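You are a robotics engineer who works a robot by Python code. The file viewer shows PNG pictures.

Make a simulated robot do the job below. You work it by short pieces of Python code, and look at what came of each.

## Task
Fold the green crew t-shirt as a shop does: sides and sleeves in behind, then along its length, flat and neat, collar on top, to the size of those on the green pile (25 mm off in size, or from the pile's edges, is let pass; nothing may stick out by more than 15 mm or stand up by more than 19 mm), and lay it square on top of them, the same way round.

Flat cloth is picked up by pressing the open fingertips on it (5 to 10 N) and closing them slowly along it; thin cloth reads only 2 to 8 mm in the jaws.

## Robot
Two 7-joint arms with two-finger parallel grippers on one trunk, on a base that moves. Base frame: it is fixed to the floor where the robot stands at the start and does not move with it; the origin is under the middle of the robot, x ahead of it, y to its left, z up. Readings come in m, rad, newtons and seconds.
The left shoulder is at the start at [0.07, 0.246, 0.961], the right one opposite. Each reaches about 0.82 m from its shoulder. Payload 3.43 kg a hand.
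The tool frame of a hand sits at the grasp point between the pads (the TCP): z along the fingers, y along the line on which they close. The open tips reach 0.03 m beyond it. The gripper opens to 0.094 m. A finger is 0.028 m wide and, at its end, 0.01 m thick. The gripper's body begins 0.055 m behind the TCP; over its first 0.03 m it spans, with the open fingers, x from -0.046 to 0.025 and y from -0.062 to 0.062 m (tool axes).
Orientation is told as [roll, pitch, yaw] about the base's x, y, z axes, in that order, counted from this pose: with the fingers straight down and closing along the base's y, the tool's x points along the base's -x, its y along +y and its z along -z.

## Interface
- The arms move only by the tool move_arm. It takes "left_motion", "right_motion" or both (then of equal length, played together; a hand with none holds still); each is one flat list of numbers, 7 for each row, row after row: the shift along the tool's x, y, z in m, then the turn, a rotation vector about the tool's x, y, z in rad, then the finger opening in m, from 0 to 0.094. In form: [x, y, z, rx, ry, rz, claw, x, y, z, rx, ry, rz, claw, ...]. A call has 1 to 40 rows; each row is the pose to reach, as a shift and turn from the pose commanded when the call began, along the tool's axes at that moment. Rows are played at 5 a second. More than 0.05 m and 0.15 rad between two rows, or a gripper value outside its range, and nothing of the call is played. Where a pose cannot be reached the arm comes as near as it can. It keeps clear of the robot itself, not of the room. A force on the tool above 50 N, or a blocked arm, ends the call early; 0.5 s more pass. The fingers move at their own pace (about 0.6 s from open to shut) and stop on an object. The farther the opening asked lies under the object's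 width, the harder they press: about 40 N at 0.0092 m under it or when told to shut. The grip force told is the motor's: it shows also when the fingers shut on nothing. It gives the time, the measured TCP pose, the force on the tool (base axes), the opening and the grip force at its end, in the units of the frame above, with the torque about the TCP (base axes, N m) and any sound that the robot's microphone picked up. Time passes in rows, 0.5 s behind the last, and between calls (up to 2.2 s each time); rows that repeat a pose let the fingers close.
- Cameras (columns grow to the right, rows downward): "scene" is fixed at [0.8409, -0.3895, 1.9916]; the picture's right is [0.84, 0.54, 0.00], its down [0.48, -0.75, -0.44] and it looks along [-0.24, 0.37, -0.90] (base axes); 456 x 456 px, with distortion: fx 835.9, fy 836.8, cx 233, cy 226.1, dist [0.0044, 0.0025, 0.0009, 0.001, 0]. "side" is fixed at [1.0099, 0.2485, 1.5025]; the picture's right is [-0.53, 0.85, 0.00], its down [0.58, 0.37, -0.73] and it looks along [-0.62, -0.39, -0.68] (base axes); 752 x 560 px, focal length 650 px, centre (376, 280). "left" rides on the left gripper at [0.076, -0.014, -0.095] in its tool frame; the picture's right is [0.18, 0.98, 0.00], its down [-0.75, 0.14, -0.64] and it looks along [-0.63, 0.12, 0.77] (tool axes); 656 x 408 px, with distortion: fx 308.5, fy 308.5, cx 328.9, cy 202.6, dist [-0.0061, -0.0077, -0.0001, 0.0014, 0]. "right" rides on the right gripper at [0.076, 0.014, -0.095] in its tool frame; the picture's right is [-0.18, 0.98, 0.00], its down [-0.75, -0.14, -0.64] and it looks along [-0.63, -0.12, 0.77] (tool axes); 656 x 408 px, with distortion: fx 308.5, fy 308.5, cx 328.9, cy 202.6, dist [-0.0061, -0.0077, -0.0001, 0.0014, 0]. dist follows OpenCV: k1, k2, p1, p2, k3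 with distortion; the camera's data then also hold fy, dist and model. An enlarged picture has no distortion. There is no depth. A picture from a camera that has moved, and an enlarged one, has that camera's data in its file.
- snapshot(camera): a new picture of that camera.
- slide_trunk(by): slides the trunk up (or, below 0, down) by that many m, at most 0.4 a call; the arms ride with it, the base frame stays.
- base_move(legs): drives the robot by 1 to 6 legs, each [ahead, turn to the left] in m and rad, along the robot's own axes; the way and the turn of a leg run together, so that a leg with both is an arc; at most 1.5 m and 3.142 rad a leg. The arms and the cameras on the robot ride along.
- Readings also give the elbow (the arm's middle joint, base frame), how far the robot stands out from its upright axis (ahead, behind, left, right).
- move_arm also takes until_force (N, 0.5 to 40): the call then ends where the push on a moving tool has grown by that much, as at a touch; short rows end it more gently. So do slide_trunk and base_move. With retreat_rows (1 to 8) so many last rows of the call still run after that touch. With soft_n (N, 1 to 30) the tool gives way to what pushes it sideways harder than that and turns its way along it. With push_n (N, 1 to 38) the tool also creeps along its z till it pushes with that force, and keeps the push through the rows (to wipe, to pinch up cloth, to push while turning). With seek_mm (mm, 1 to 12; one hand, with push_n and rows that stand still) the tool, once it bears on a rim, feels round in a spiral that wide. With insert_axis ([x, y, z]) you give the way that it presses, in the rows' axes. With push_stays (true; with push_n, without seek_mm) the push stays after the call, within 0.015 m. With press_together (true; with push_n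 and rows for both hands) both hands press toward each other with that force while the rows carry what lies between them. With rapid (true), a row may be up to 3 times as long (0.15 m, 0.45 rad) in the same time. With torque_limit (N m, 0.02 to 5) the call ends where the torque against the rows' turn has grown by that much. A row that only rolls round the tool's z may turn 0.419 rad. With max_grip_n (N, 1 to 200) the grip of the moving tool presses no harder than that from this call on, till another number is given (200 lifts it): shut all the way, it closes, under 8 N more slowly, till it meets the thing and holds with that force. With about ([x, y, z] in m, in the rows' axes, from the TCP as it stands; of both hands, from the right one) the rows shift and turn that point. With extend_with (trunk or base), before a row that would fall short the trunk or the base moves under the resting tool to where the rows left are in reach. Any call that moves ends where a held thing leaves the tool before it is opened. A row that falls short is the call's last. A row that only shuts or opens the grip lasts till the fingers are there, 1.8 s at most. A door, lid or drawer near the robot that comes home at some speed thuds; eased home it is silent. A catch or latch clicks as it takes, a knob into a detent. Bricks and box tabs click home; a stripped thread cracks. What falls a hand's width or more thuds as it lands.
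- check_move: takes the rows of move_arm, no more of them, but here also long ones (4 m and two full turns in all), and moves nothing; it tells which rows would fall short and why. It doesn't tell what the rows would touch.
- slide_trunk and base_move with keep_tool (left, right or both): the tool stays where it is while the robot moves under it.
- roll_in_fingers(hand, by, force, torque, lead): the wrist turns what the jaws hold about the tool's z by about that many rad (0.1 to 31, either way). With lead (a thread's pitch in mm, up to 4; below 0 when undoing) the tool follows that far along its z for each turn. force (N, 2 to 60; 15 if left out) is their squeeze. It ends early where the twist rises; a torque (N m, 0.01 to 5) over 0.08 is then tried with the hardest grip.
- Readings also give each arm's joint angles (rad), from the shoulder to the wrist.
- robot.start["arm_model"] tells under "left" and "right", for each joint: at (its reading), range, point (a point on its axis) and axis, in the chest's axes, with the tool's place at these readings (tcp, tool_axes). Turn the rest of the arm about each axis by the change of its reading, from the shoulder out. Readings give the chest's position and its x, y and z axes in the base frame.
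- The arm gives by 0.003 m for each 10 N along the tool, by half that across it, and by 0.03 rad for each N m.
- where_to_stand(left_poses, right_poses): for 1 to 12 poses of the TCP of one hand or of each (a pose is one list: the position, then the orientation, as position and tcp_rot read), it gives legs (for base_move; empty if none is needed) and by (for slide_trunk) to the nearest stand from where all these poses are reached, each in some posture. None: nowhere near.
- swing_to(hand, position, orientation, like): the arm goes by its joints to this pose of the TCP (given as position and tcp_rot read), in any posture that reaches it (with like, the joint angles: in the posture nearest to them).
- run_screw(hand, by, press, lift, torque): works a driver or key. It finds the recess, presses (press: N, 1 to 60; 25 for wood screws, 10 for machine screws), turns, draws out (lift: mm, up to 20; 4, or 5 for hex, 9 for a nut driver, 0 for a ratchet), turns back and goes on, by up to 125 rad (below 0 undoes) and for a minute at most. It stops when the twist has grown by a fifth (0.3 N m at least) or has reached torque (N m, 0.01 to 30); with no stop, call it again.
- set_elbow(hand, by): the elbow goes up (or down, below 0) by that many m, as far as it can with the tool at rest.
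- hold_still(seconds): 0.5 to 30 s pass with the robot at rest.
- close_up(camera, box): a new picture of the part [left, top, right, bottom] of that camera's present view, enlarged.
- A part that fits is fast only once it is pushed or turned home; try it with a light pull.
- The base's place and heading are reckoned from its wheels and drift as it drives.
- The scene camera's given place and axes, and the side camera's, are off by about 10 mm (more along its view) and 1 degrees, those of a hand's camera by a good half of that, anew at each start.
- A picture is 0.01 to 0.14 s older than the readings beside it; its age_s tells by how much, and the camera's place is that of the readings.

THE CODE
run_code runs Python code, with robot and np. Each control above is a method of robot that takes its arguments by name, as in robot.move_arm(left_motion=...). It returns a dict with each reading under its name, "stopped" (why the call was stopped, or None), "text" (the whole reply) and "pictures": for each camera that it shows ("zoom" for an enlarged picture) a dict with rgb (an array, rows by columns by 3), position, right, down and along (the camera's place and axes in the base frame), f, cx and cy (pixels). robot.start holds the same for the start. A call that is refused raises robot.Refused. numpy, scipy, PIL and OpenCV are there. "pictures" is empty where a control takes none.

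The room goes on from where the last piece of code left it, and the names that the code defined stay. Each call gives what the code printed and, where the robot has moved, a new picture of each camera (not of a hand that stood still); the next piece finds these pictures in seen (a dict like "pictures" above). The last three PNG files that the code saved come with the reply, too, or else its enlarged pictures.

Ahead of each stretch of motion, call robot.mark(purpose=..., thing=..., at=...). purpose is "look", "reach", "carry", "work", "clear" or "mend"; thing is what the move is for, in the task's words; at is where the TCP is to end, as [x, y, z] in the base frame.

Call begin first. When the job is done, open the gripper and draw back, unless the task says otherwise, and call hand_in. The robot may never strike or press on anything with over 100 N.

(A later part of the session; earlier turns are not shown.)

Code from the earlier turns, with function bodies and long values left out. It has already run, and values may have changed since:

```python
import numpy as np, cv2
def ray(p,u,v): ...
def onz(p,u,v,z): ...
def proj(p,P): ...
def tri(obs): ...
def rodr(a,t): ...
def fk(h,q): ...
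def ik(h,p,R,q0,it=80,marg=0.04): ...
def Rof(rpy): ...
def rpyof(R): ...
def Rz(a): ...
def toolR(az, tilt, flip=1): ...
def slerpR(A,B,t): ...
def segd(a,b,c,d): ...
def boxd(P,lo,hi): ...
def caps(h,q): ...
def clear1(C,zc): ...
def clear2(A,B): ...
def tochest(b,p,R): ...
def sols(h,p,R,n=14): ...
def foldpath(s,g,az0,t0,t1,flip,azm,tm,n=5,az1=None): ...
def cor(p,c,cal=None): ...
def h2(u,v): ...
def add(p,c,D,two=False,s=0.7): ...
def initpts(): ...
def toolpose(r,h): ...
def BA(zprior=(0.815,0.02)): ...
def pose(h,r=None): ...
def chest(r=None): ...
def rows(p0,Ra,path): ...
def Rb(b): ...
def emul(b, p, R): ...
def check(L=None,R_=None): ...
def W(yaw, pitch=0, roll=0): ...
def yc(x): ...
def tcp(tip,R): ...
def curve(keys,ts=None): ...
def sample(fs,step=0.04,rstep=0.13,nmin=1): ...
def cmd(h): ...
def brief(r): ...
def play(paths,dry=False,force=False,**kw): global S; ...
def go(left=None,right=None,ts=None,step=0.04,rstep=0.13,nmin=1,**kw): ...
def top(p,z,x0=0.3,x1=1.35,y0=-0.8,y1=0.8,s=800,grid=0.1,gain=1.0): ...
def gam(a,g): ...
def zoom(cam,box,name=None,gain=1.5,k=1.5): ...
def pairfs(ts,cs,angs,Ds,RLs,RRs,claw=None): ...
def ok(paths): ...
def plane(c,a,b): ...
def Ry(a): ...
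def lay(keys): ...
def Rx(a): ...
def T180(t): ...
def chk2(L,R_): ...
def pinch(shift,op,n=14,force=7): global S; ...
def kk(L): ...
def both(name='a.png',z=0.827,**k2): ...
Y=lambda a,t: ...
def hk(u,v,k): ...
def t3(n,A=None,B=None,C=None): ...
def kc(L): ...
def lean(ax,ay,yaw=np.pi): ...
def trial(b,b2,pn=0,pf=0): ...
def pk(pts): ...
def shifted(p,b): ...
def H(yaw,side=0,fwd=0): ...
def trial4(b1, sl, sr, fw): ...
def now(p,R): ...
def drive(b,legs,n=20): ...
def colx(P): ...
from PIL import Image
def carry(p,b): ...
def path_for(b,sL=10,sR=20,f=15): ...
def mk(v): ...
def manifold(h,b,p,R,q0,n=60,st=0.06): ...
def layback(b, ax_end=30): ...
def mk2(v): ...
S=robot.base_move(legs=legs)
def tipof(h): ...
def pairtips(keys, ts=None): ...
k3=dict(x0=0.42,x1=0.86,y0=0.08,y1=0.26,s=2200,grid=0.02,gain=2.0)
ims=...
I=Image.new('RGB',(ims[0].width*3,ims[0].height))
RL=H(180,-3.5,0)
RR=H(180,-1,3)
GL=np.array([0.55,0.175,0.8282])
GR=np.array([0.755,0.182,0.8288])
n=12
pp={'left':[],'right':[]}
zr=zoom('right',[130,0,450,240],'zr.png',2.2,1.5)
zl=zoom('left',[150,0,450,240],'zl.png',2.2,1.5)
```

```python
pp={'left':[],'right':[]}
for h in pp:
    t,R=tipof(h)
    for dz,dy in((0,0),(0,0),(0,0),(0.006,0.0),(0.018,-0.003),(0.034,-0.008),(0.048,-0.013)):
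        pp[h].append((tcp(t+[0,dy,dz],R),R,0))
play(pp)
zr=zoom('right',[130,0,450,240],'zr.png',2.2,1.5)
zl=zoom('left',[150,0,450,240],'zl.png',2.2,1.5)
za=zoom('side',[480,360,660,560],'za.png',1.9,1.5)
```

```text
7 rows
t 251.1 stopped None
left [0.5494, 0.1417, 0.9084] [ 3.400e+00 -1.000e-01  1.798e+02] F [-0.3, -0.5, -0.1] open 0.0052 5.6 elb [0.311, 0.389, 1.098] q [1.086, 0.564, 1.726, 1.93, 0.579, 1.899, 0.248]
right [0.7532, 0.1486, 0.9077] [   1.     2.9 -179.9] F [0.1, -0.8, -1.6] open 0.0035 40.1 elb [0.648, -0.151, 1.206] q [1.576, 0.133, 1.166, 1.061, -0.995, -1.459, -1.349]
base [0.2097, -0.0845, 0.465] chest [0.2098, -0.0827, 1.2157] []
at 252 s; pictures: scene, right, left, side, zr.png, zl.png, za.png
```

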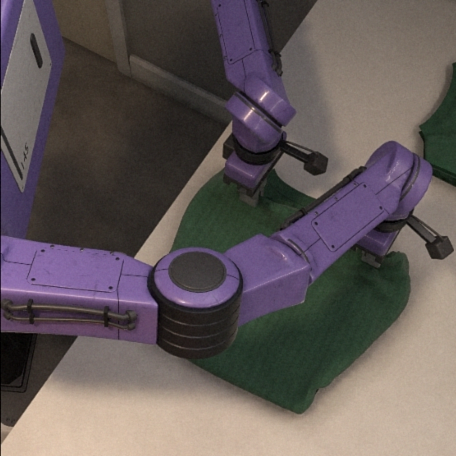

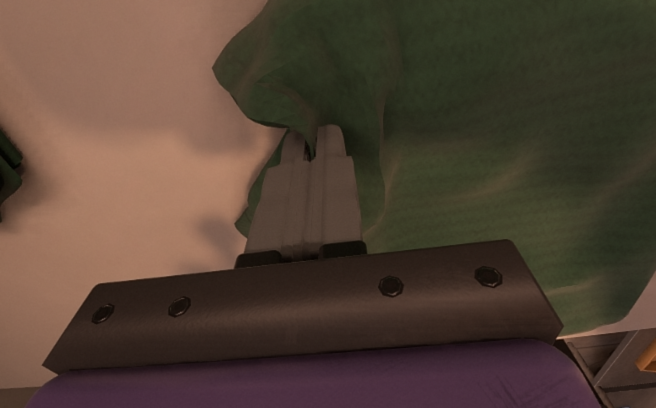

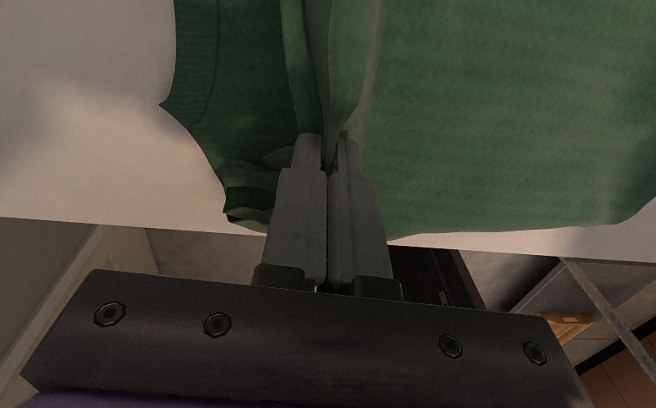

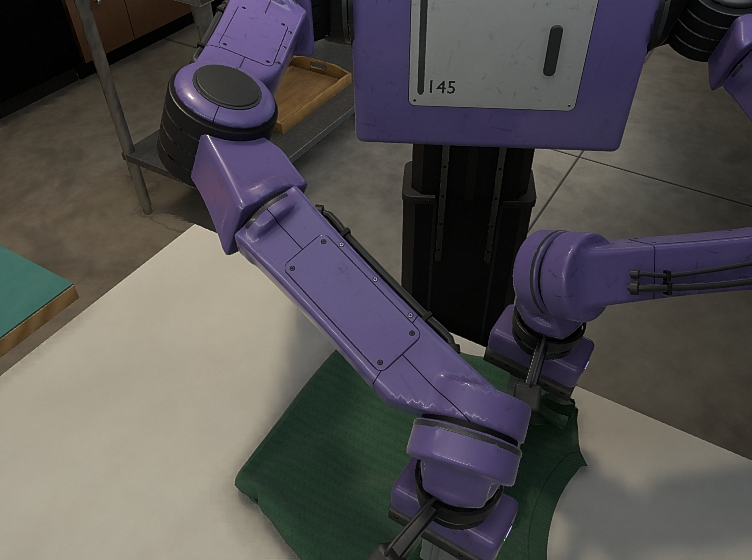

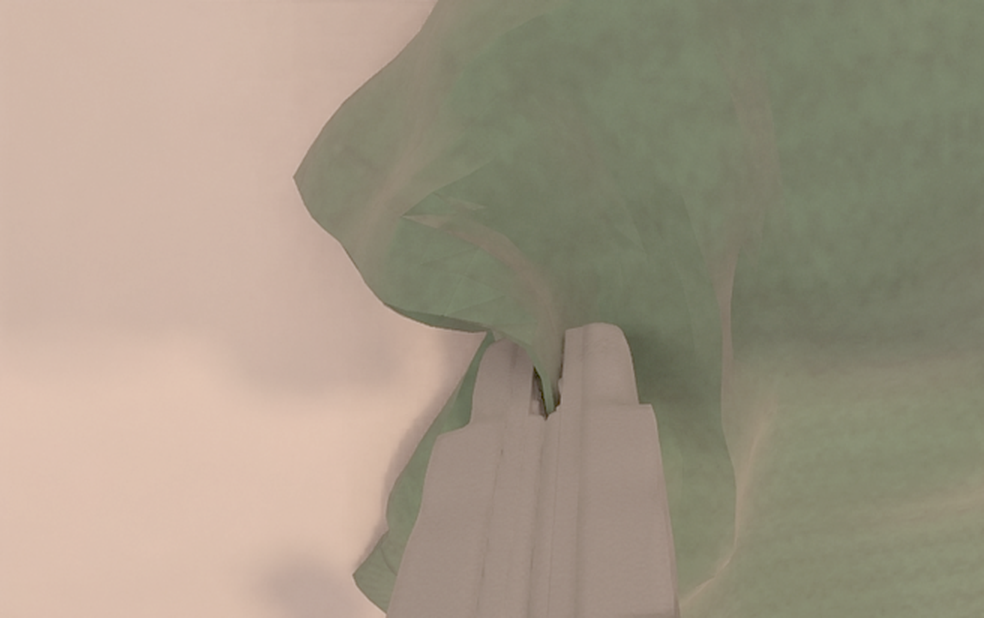

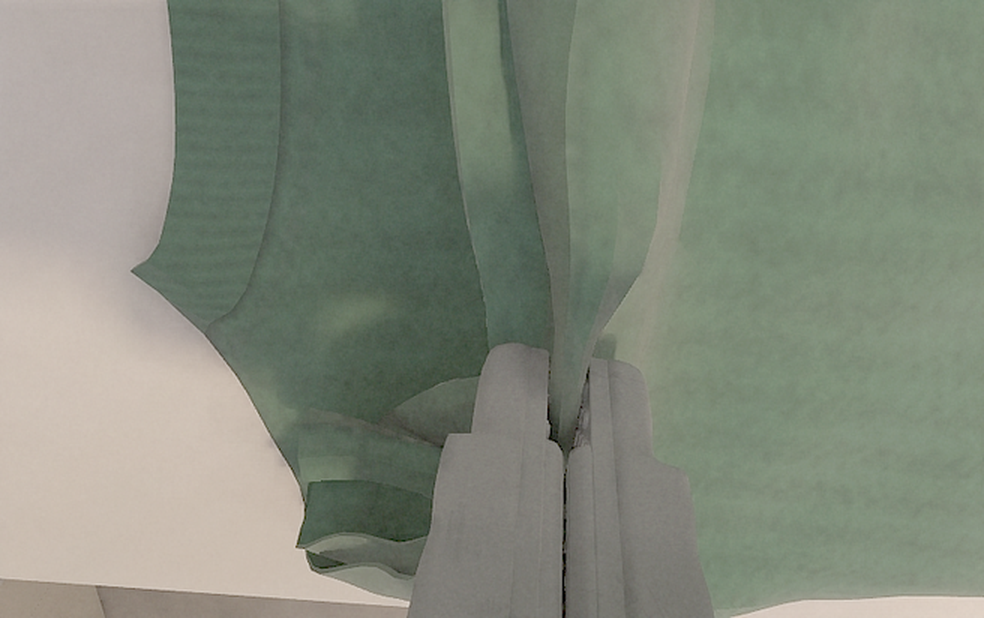

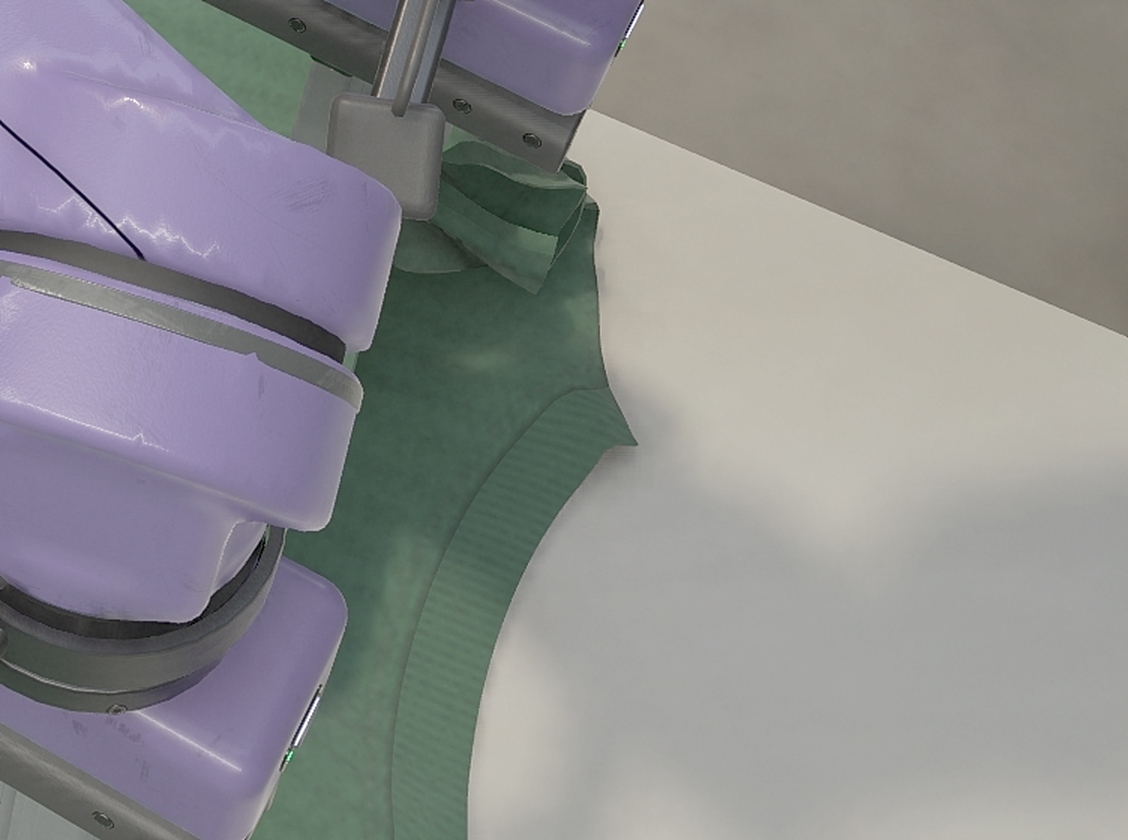

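```python
zb=zoom('scene',[330,215,450,335],'zb.png',1.9,2.0)
p=robot.snapshot(camera='right')['pictures']['right'];Image.fromarray(gam(p['rgb'],2.2)).resize((1312,816),Image.LANCZOS).save('r.png')
print(np.round([onz(zr,u/1.5,v/1.5,0.823) for u,v in[(490,335),(420,440),(388,500),(355,575)]],3))
```

```text
[[0.751 0.174 0.823]
 [0.725 0.201 0.823]
 [0.708 0.216 0.823]
 [0.683 0.235 0.823]]
at 252 s; pictures: zb.png, r.png
```

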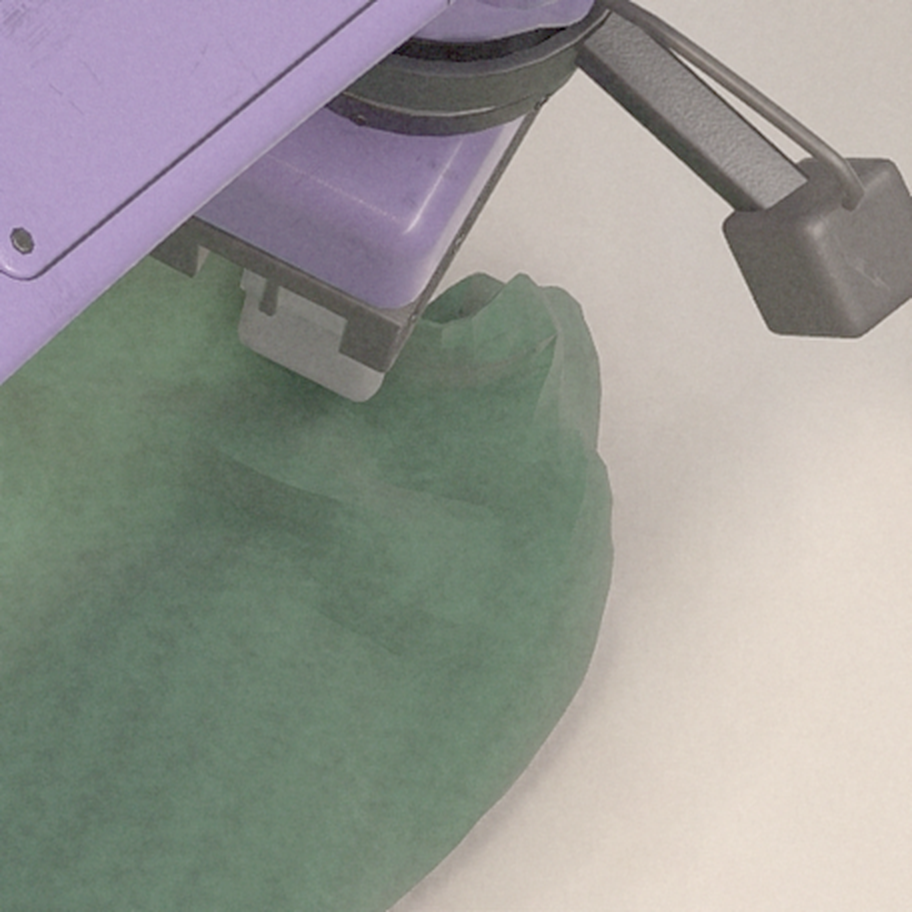

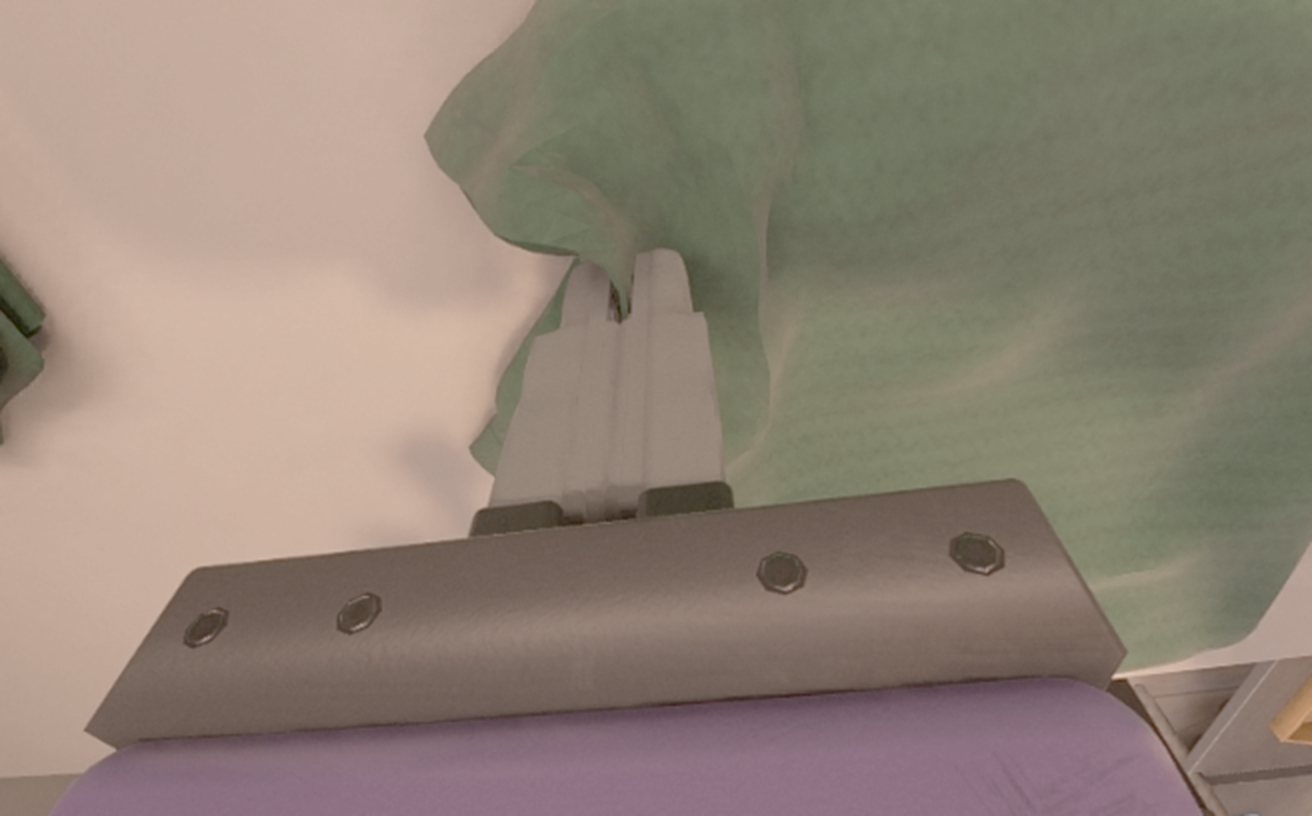

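```python
tl,Rl=tipof('left');tr,Rr=tipof('right')
robot.mark(purpose='mend',thing='green t-shirt: open the length fold',at=[0.652,0.115,0.95])
go(left=kk([(tl+[0,-0.028,0.042],Rl)]),right=kk([(tr+[0,-0.028,0.042],Rr)]),step=0.014)
zb=zoom('scene',[320,195,450,335],'zb.png',1.9,2.0)
p=seen['right'] if False else robot.snapshot(camera='right')['pictures']['right'];Image.fromarray(gam(p['rgb'],2.2)).resize((1312,816),Image.LANCZOS).save('r.png')
```

```text
5 rows
t 253.3 stopped None
left [0.5499, 0.1134, 0.9499] [ 3.400e+00 -1.000e-01  1.798e+02] F [0.2, -0.8, -0.4] open 0.0052 5.2 elb [0.334, 0.38, 1.114] q [1.168, 0.496, 1.742, 1.963, 0.609, 1.995, 0.293]
right [0.7531, 0.1202, 0.9495] [   1.     2.9 -179.9] F [0.0, -0.3, -0.8] open 0.0035 40.3 elb [0.66, -0.187, 1.235] q [1.681, 0.264, 1.176, 1.255, -0.962, -1.51, -1.286]
base [0.2098, -0.0845, 0.465] chest [0.2099, -0.0829, 1.215] []
at 253 s; pictures: scene, right, left, side, zb.png, r.png
```

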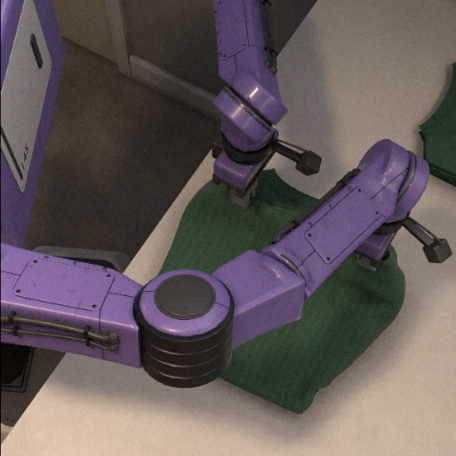

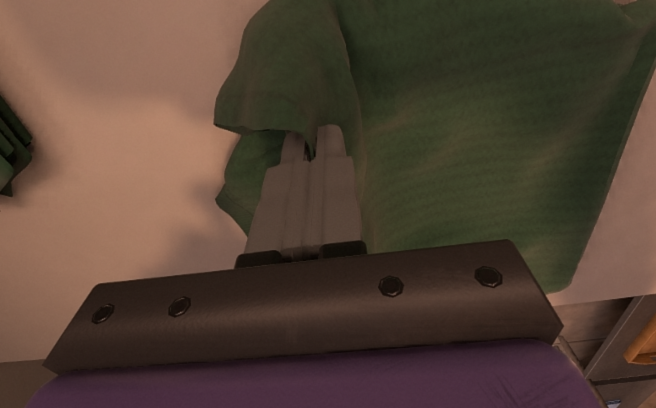

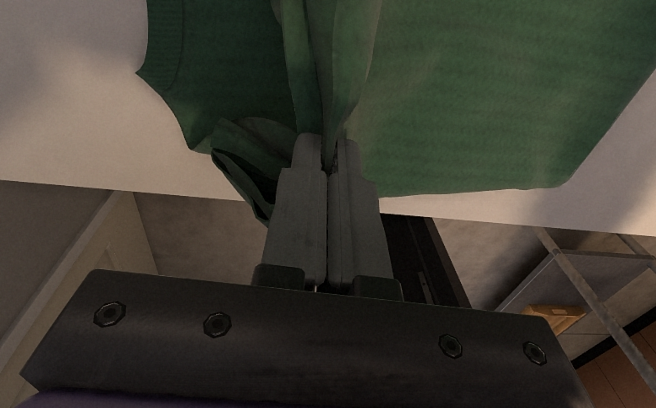

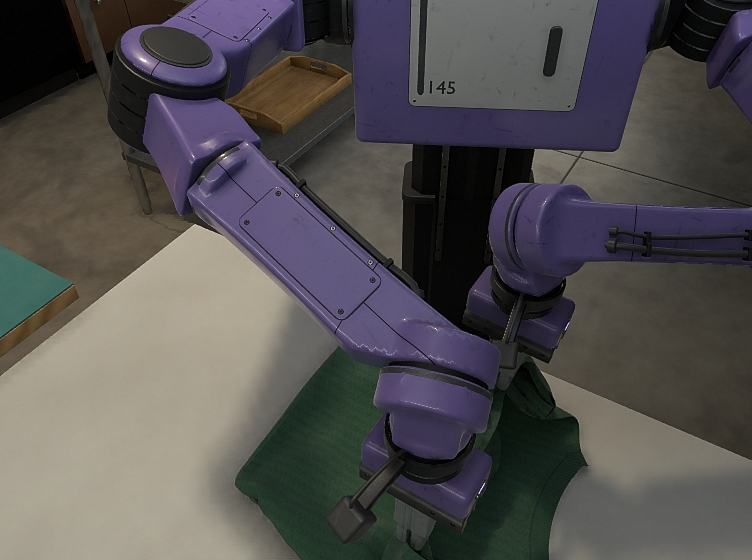

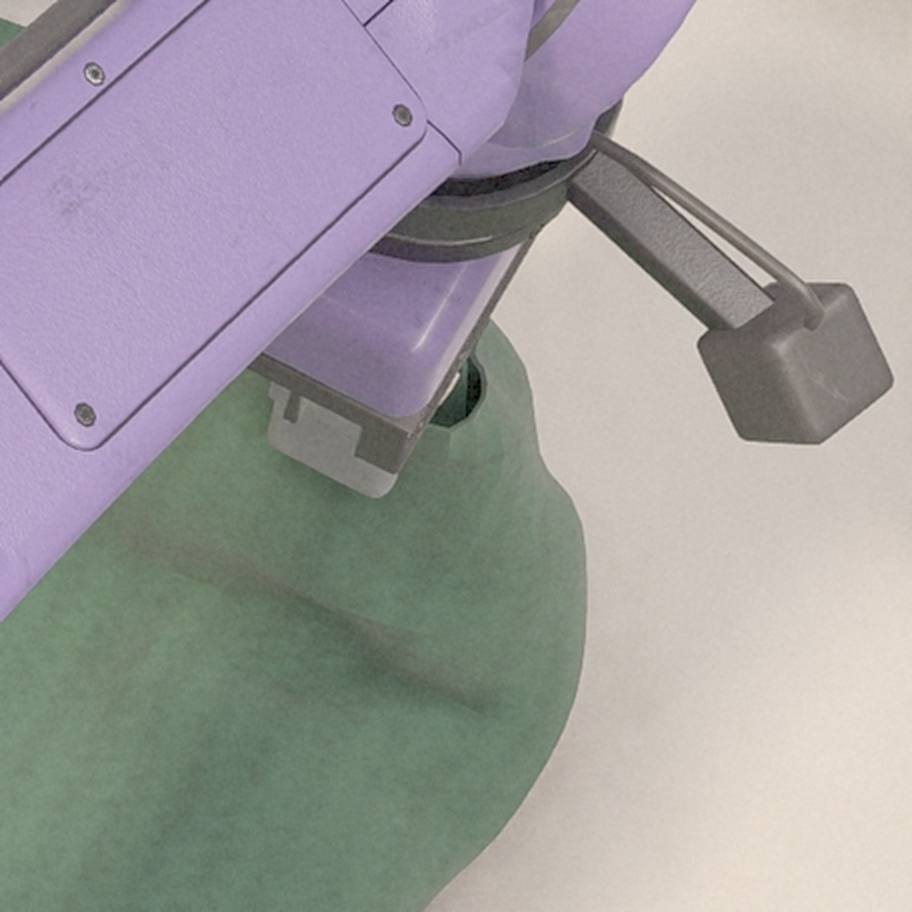

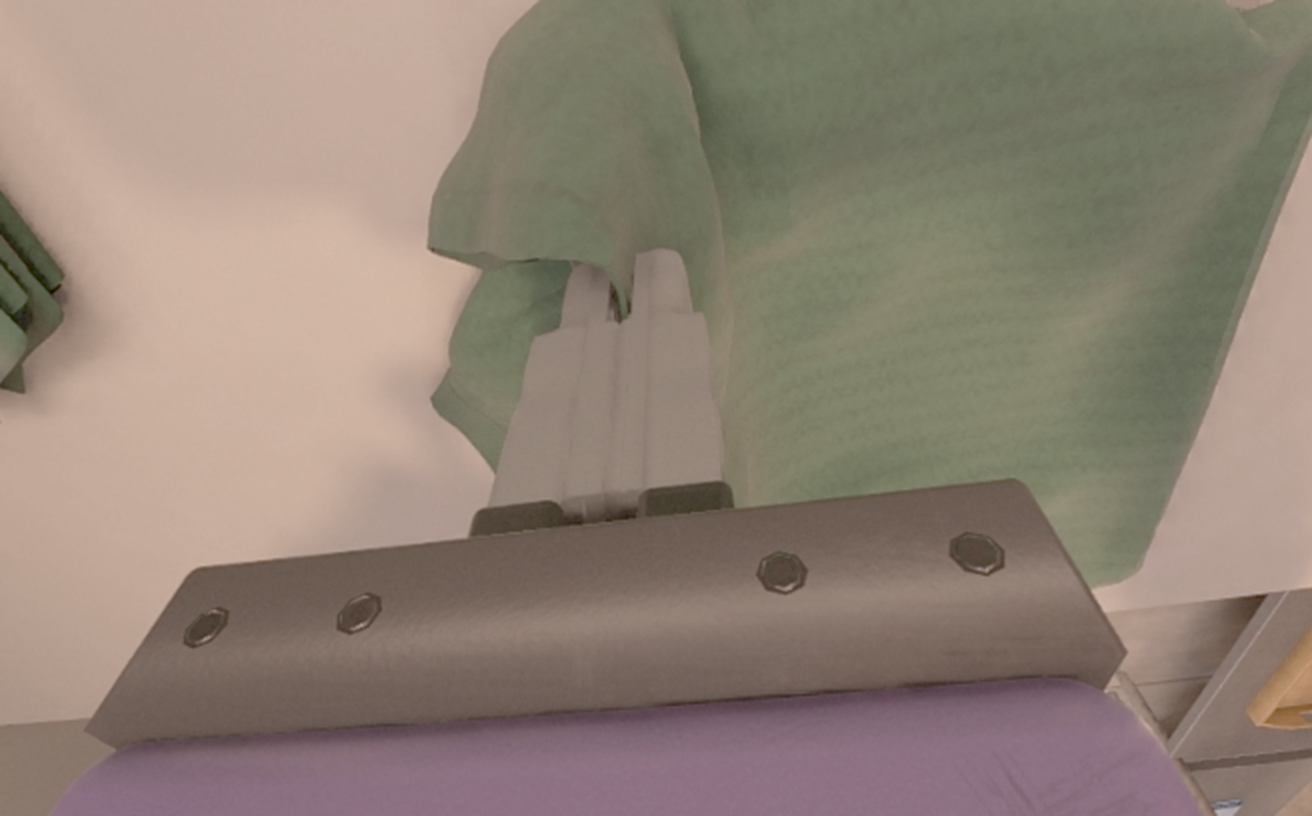

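```python
zl=zoom('left',[160,70,360,250],'zl.png',2.6,1.8)
za=zoom('side',[470,335,600,455],'za.png',2.3,1.6)
zr=zoom('right',[190,60,370,250],'zr.png',2.5,1.8)
```

```text
at 253 s; pictures: zl.png, za.png, zr.png
```

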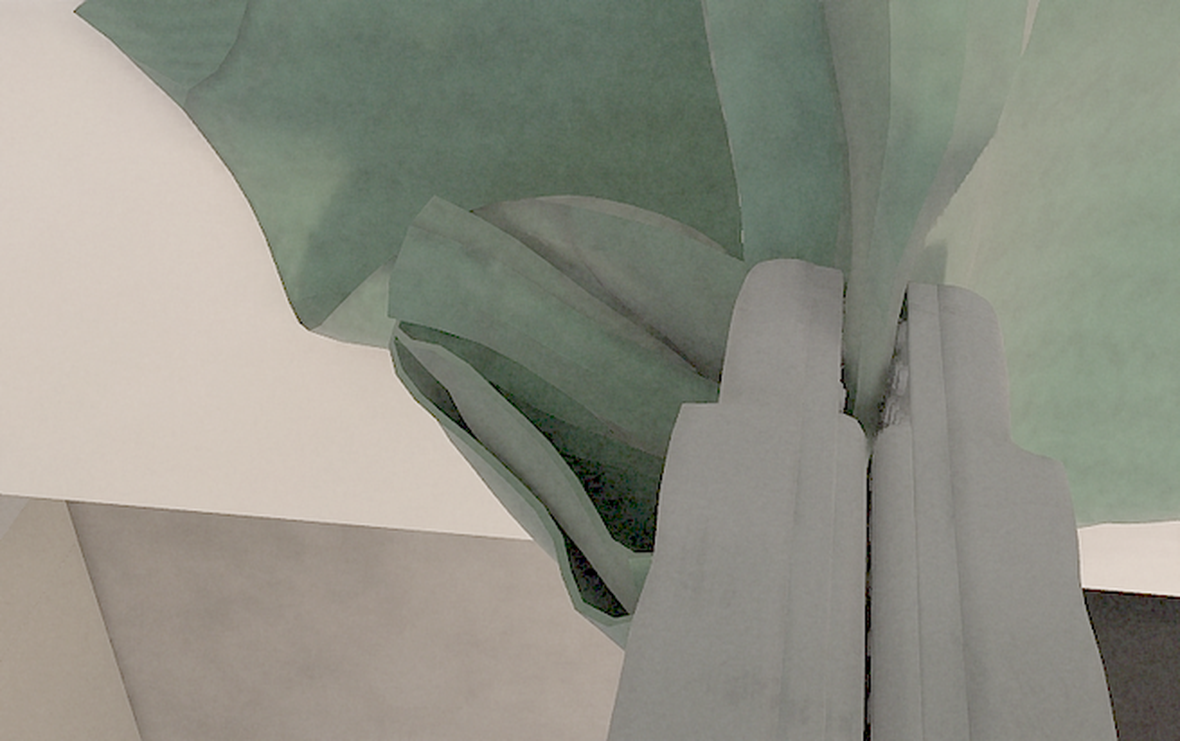

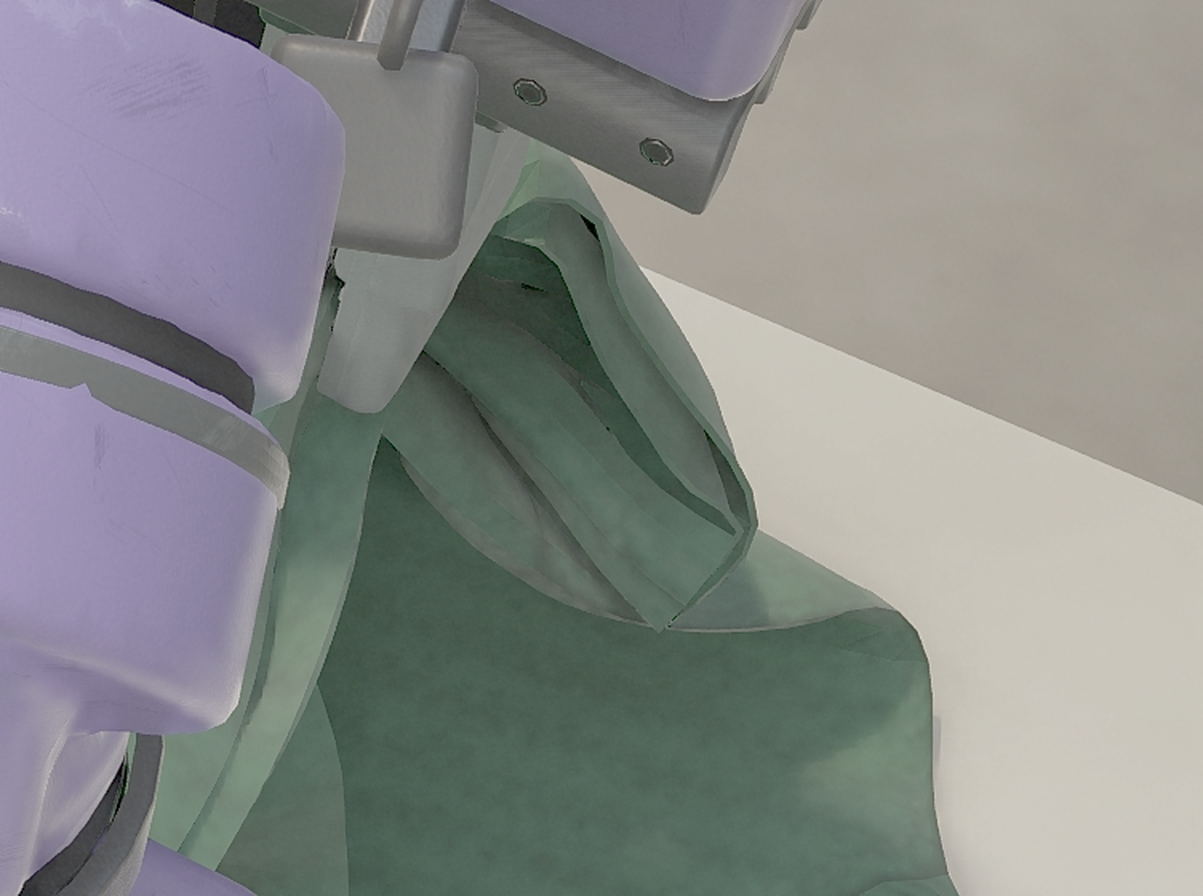

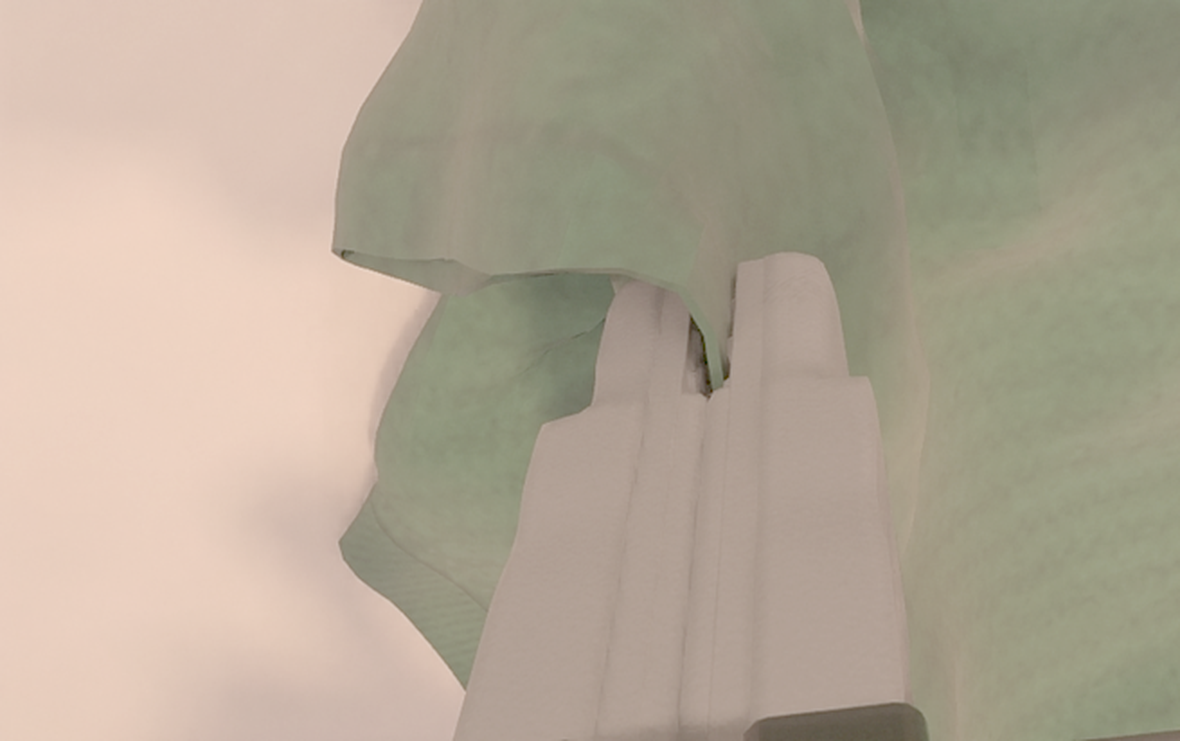

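```python
print('far now',np.round([onz(zr,u/1.8,v/1.8,0.823) for u,v in[(440,292),(395,370),(375,450),(377,487),(340,542)]],3))
A=cor(za,'side')
for n,a,c in [('hem flap corner',(662,628),(433,197)),('shoulder fold',(905,612),(305,328)),('neck seam',(948,875),(185,100)),('hem tube',(745,535),(395,325)),('sleeve edge',(490,560),(580,197)),('sleeve edge2',(410,470),(700,235))]:
    P,e=tri([(A,*hk(*a,1.6)),(zl,*hk(*c,1.8))]);print(n,P.round(4),e)
```

```text
far now [[0.737 0.192 0.823]
 [0.722 0.207 0.823]
 [0.704 0.219 0.823]
 [0.695 0.222 0.823]
 [0.682 0.237 0.823]]
hem flap corner [0.5424 0.1689 0.8758] [0.0008, 0.0008]
shoulder fold [0.5013 0.1971 0.8501] [0.0001, 0.0001]
neck seam [0.5304 0.2179 0.8315] [0.0001, 0.0001]
hem tube [0.5246 0.1739 0.8818] [0.0005, 0.0005]
sleeve edge [0.5556 0.146  0.8932] [0.0026, 0.0026]
sleeve edge2 [0.5588 0.1315 0.9076] [0.0014, 0.0014]
at 253 s; pictures: none, as the robot has not moved
```

```python
tl,Rl=tipof('left');tr,Rr=tipof('right')
Rl2=H(180,-20,0)
fs={'left':curve([(tcp(tl,Rl),Rl,0),(tcp([0.549,0.145,0.875],H(180,-12,0)),H(180,-12,0),0),(tcp([0.549,0.168,0.838],Rl2),Rl2,0),(tcp([0.549,0.174,0.842],Rl2),Rl2,0.025),(tcp([0.549,0.185,0.875],Rl2),Rl2,0.05),(tcp([0.545,0.185,0.93],Rl2),Rl2,0.07)],[0,.2,.42,.6,.8,1]),
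    'right':curve([(tcp(tr,Rr),Rr,0),(tcp(tr+[-0.008,0.005,0],Rr),Rr,0),(tcp(tr+[-0.022,0.008,0],Rr),Rr,0),(tcp(tr+[-0.022,0.008,0],Rr),Rr,0),(tcp(tr+[-0.022,0.008,0],Rr),Rr,0),(tcp(tr+[-0.02,0.0,0.01],Rr),Rr,0)],[0,.2,.42,.6,.8,1])}
T=[.06,.14,.22,.29,.36,.42,.52,.6,.6,.7,.8,.88,.95,1]
pp={h:[f(t) for t in T] for h,f in fs.items()}
robot.mark(purpose='mend',thing='green t-shirt: put the near shoulder flap back',at=[0.545,0.195,0.958])
play(pp)
zl=zoom('left',[150,0,500,260],'zl.png',2.4,1.8)
za=zoom('side',[450,335,620,495],'za.png',2.2,1.6)
```

```text
14 rows
t 256.8 stopped None
left [0.5448, 0.1955, 0.9581] [ 19.9   0.2 179.9] F [0.6, -0.6, -0.1] open 0.0702 0.0 elb [0.252, 0.422, 1.105] q [0.997, 0.787, 1.984, 1.95, 0.915, 1.815, 0.026]
right [0.7331, 0.1204, 0.96] [   1.     2.9 -179.9] F [0.3, -0.7, -1.0] open 0.0035 40.2 elb [0.661, -0.192, 1.245] q [1.712, 0.281, 1.178, 1.344, -0.962, -1.515, -1.218]
base [0.2098, -0.0845, 0.465] chest [0.2099, -0.0827, 1.2165] []
at 257 s; pictures: scene, right, left, side, zl.png, za.png
```

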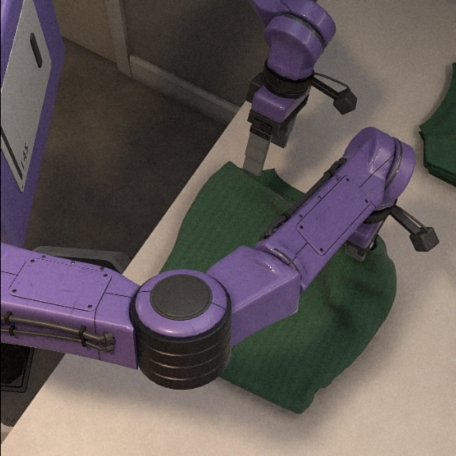

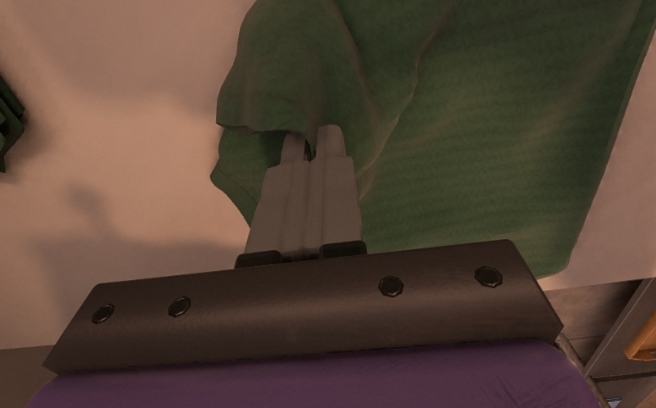

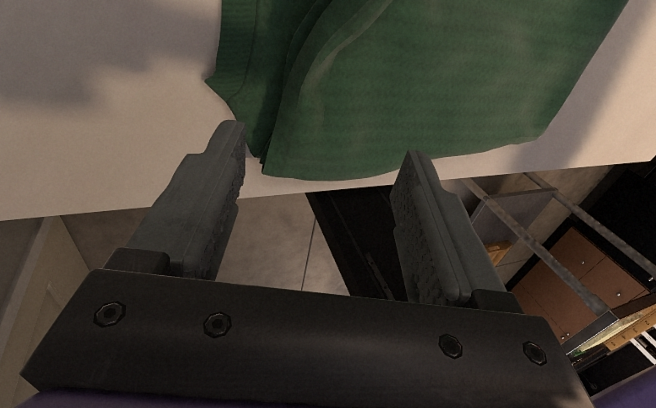

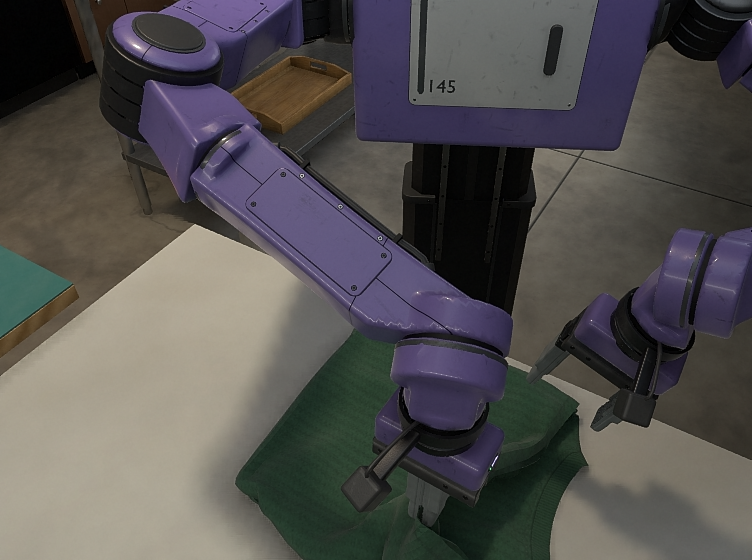

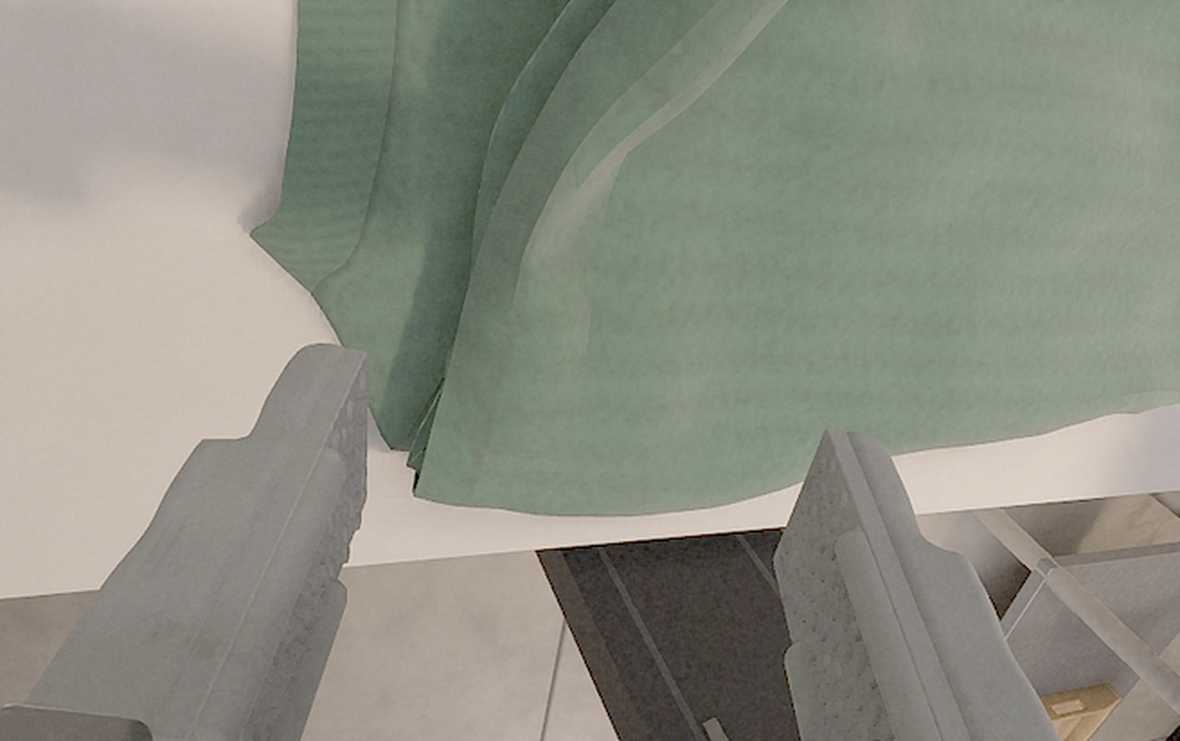

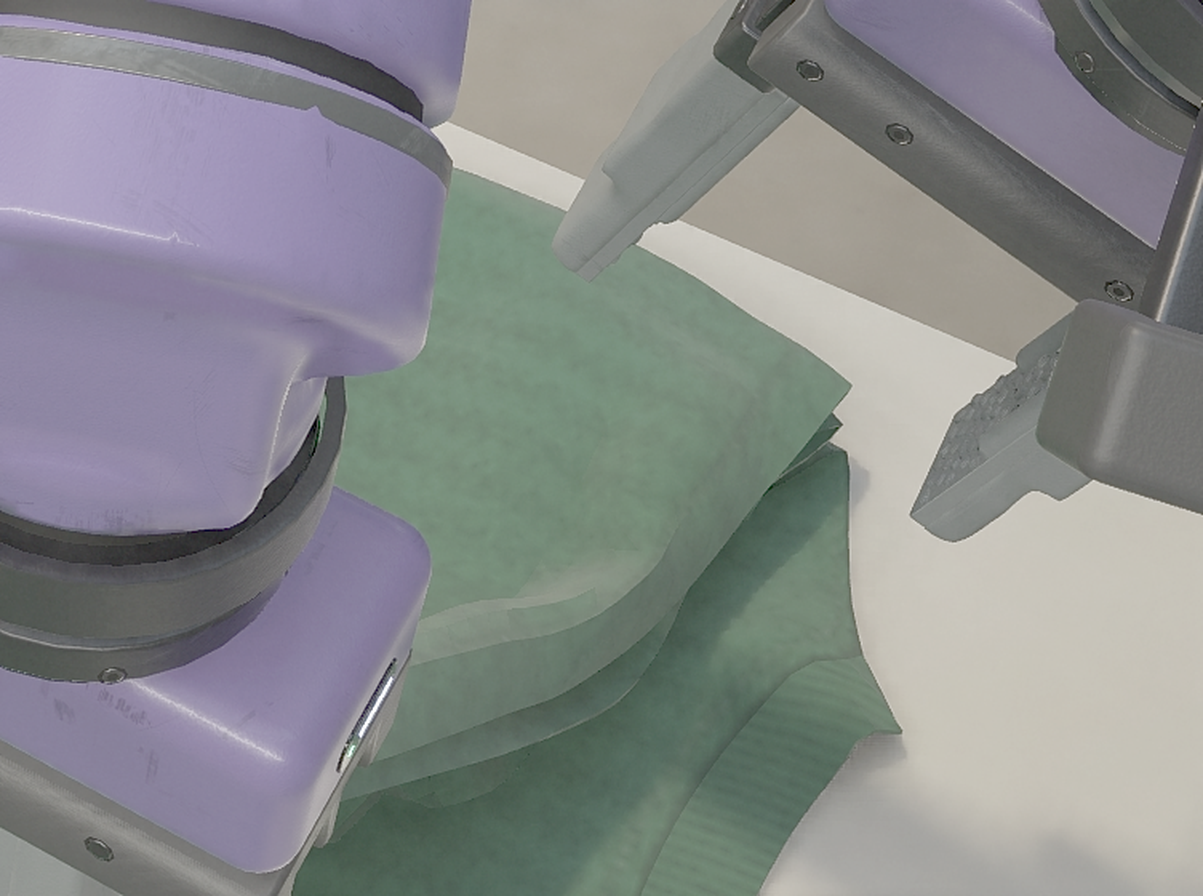

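```python
brief(S)
tl,Rl=tipof('left');tr,Rr=tipof('right')
robot.mark(purpose='mend',thing='green t-shirt: open the length fold',at=[0.745,-0.02,1.085])
go(left=kc([([0.52,0.17,0.95],H(180,-15,5),0.07),([0.50,0.15,0.965],H(180,-10,10),0.07)]),right=kk([([0.742,0.055,1.005],H(180,0,4)),([0.748,-0.02,1.056],H(180,0,5))]),step=0.022)
zl=zoom('left',[100,0,560,290],'zl.png',2.4,1.8)
za=zoom('side',[380,280,620,500],'za.png',2.2,1.6)
zb=zoom('scene',[170,150,390,370],'zb.png',2.0,2.0)
```

```text
t 256.8 stopped None
left [0.5448, 0.1955, 0.9581] [ 19.9   0.2 179.9] F [0.6, -0.6, -0.1] open 0.0702 0.0 elb [0.252, 0.422, 1.105] q [0.997, 0.787, 1.984, 1.95, 0.915, 1.815, 0.026]
right [0.7331, 0.1204, 0.96] [   1.     2.9 -179.9] F [0.3, -0.7, -1.0] open 0.0035 40.2 elb [0.661, -0.192, 1.245] q [1.712, 0.281, 1.178, 1.344, -0.962, -1.515, -1.218]
base [0.2098, -0.0845, 0.465] chest [0.2099, -0.0827, 1.2165] []
10 rows
t 259.3 stopped None
left [0.4953, 0.1551, 0.9941] [  10.2    9.7 -178.5] F [0.1, -1.2, -0.8] open 0.0702 0.0 elb [0.24, 0.432, 1.119] q [1.045, 0.855, 1.948, 2.328, 0.682, 1.854, 0.337]
right [0.7456, -0.0198, 1.0855] [ 1.000e-01  4.700e+00 -1.799e+02] F [-0.3, -0.9, -1.3] open 0.0035 40.6 elb [0.649, -0.344, 1.308] q [2.047, 0.777, 1.171, 1.812, -0.813, -1.721, -1.194]
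base [0.2098, -0.0845, 0.465] chest [0.2098, -0.083, 1.2152] []
at 260 s; pictures: scene, right, left, side, zl.png, za.png, zb.png
```

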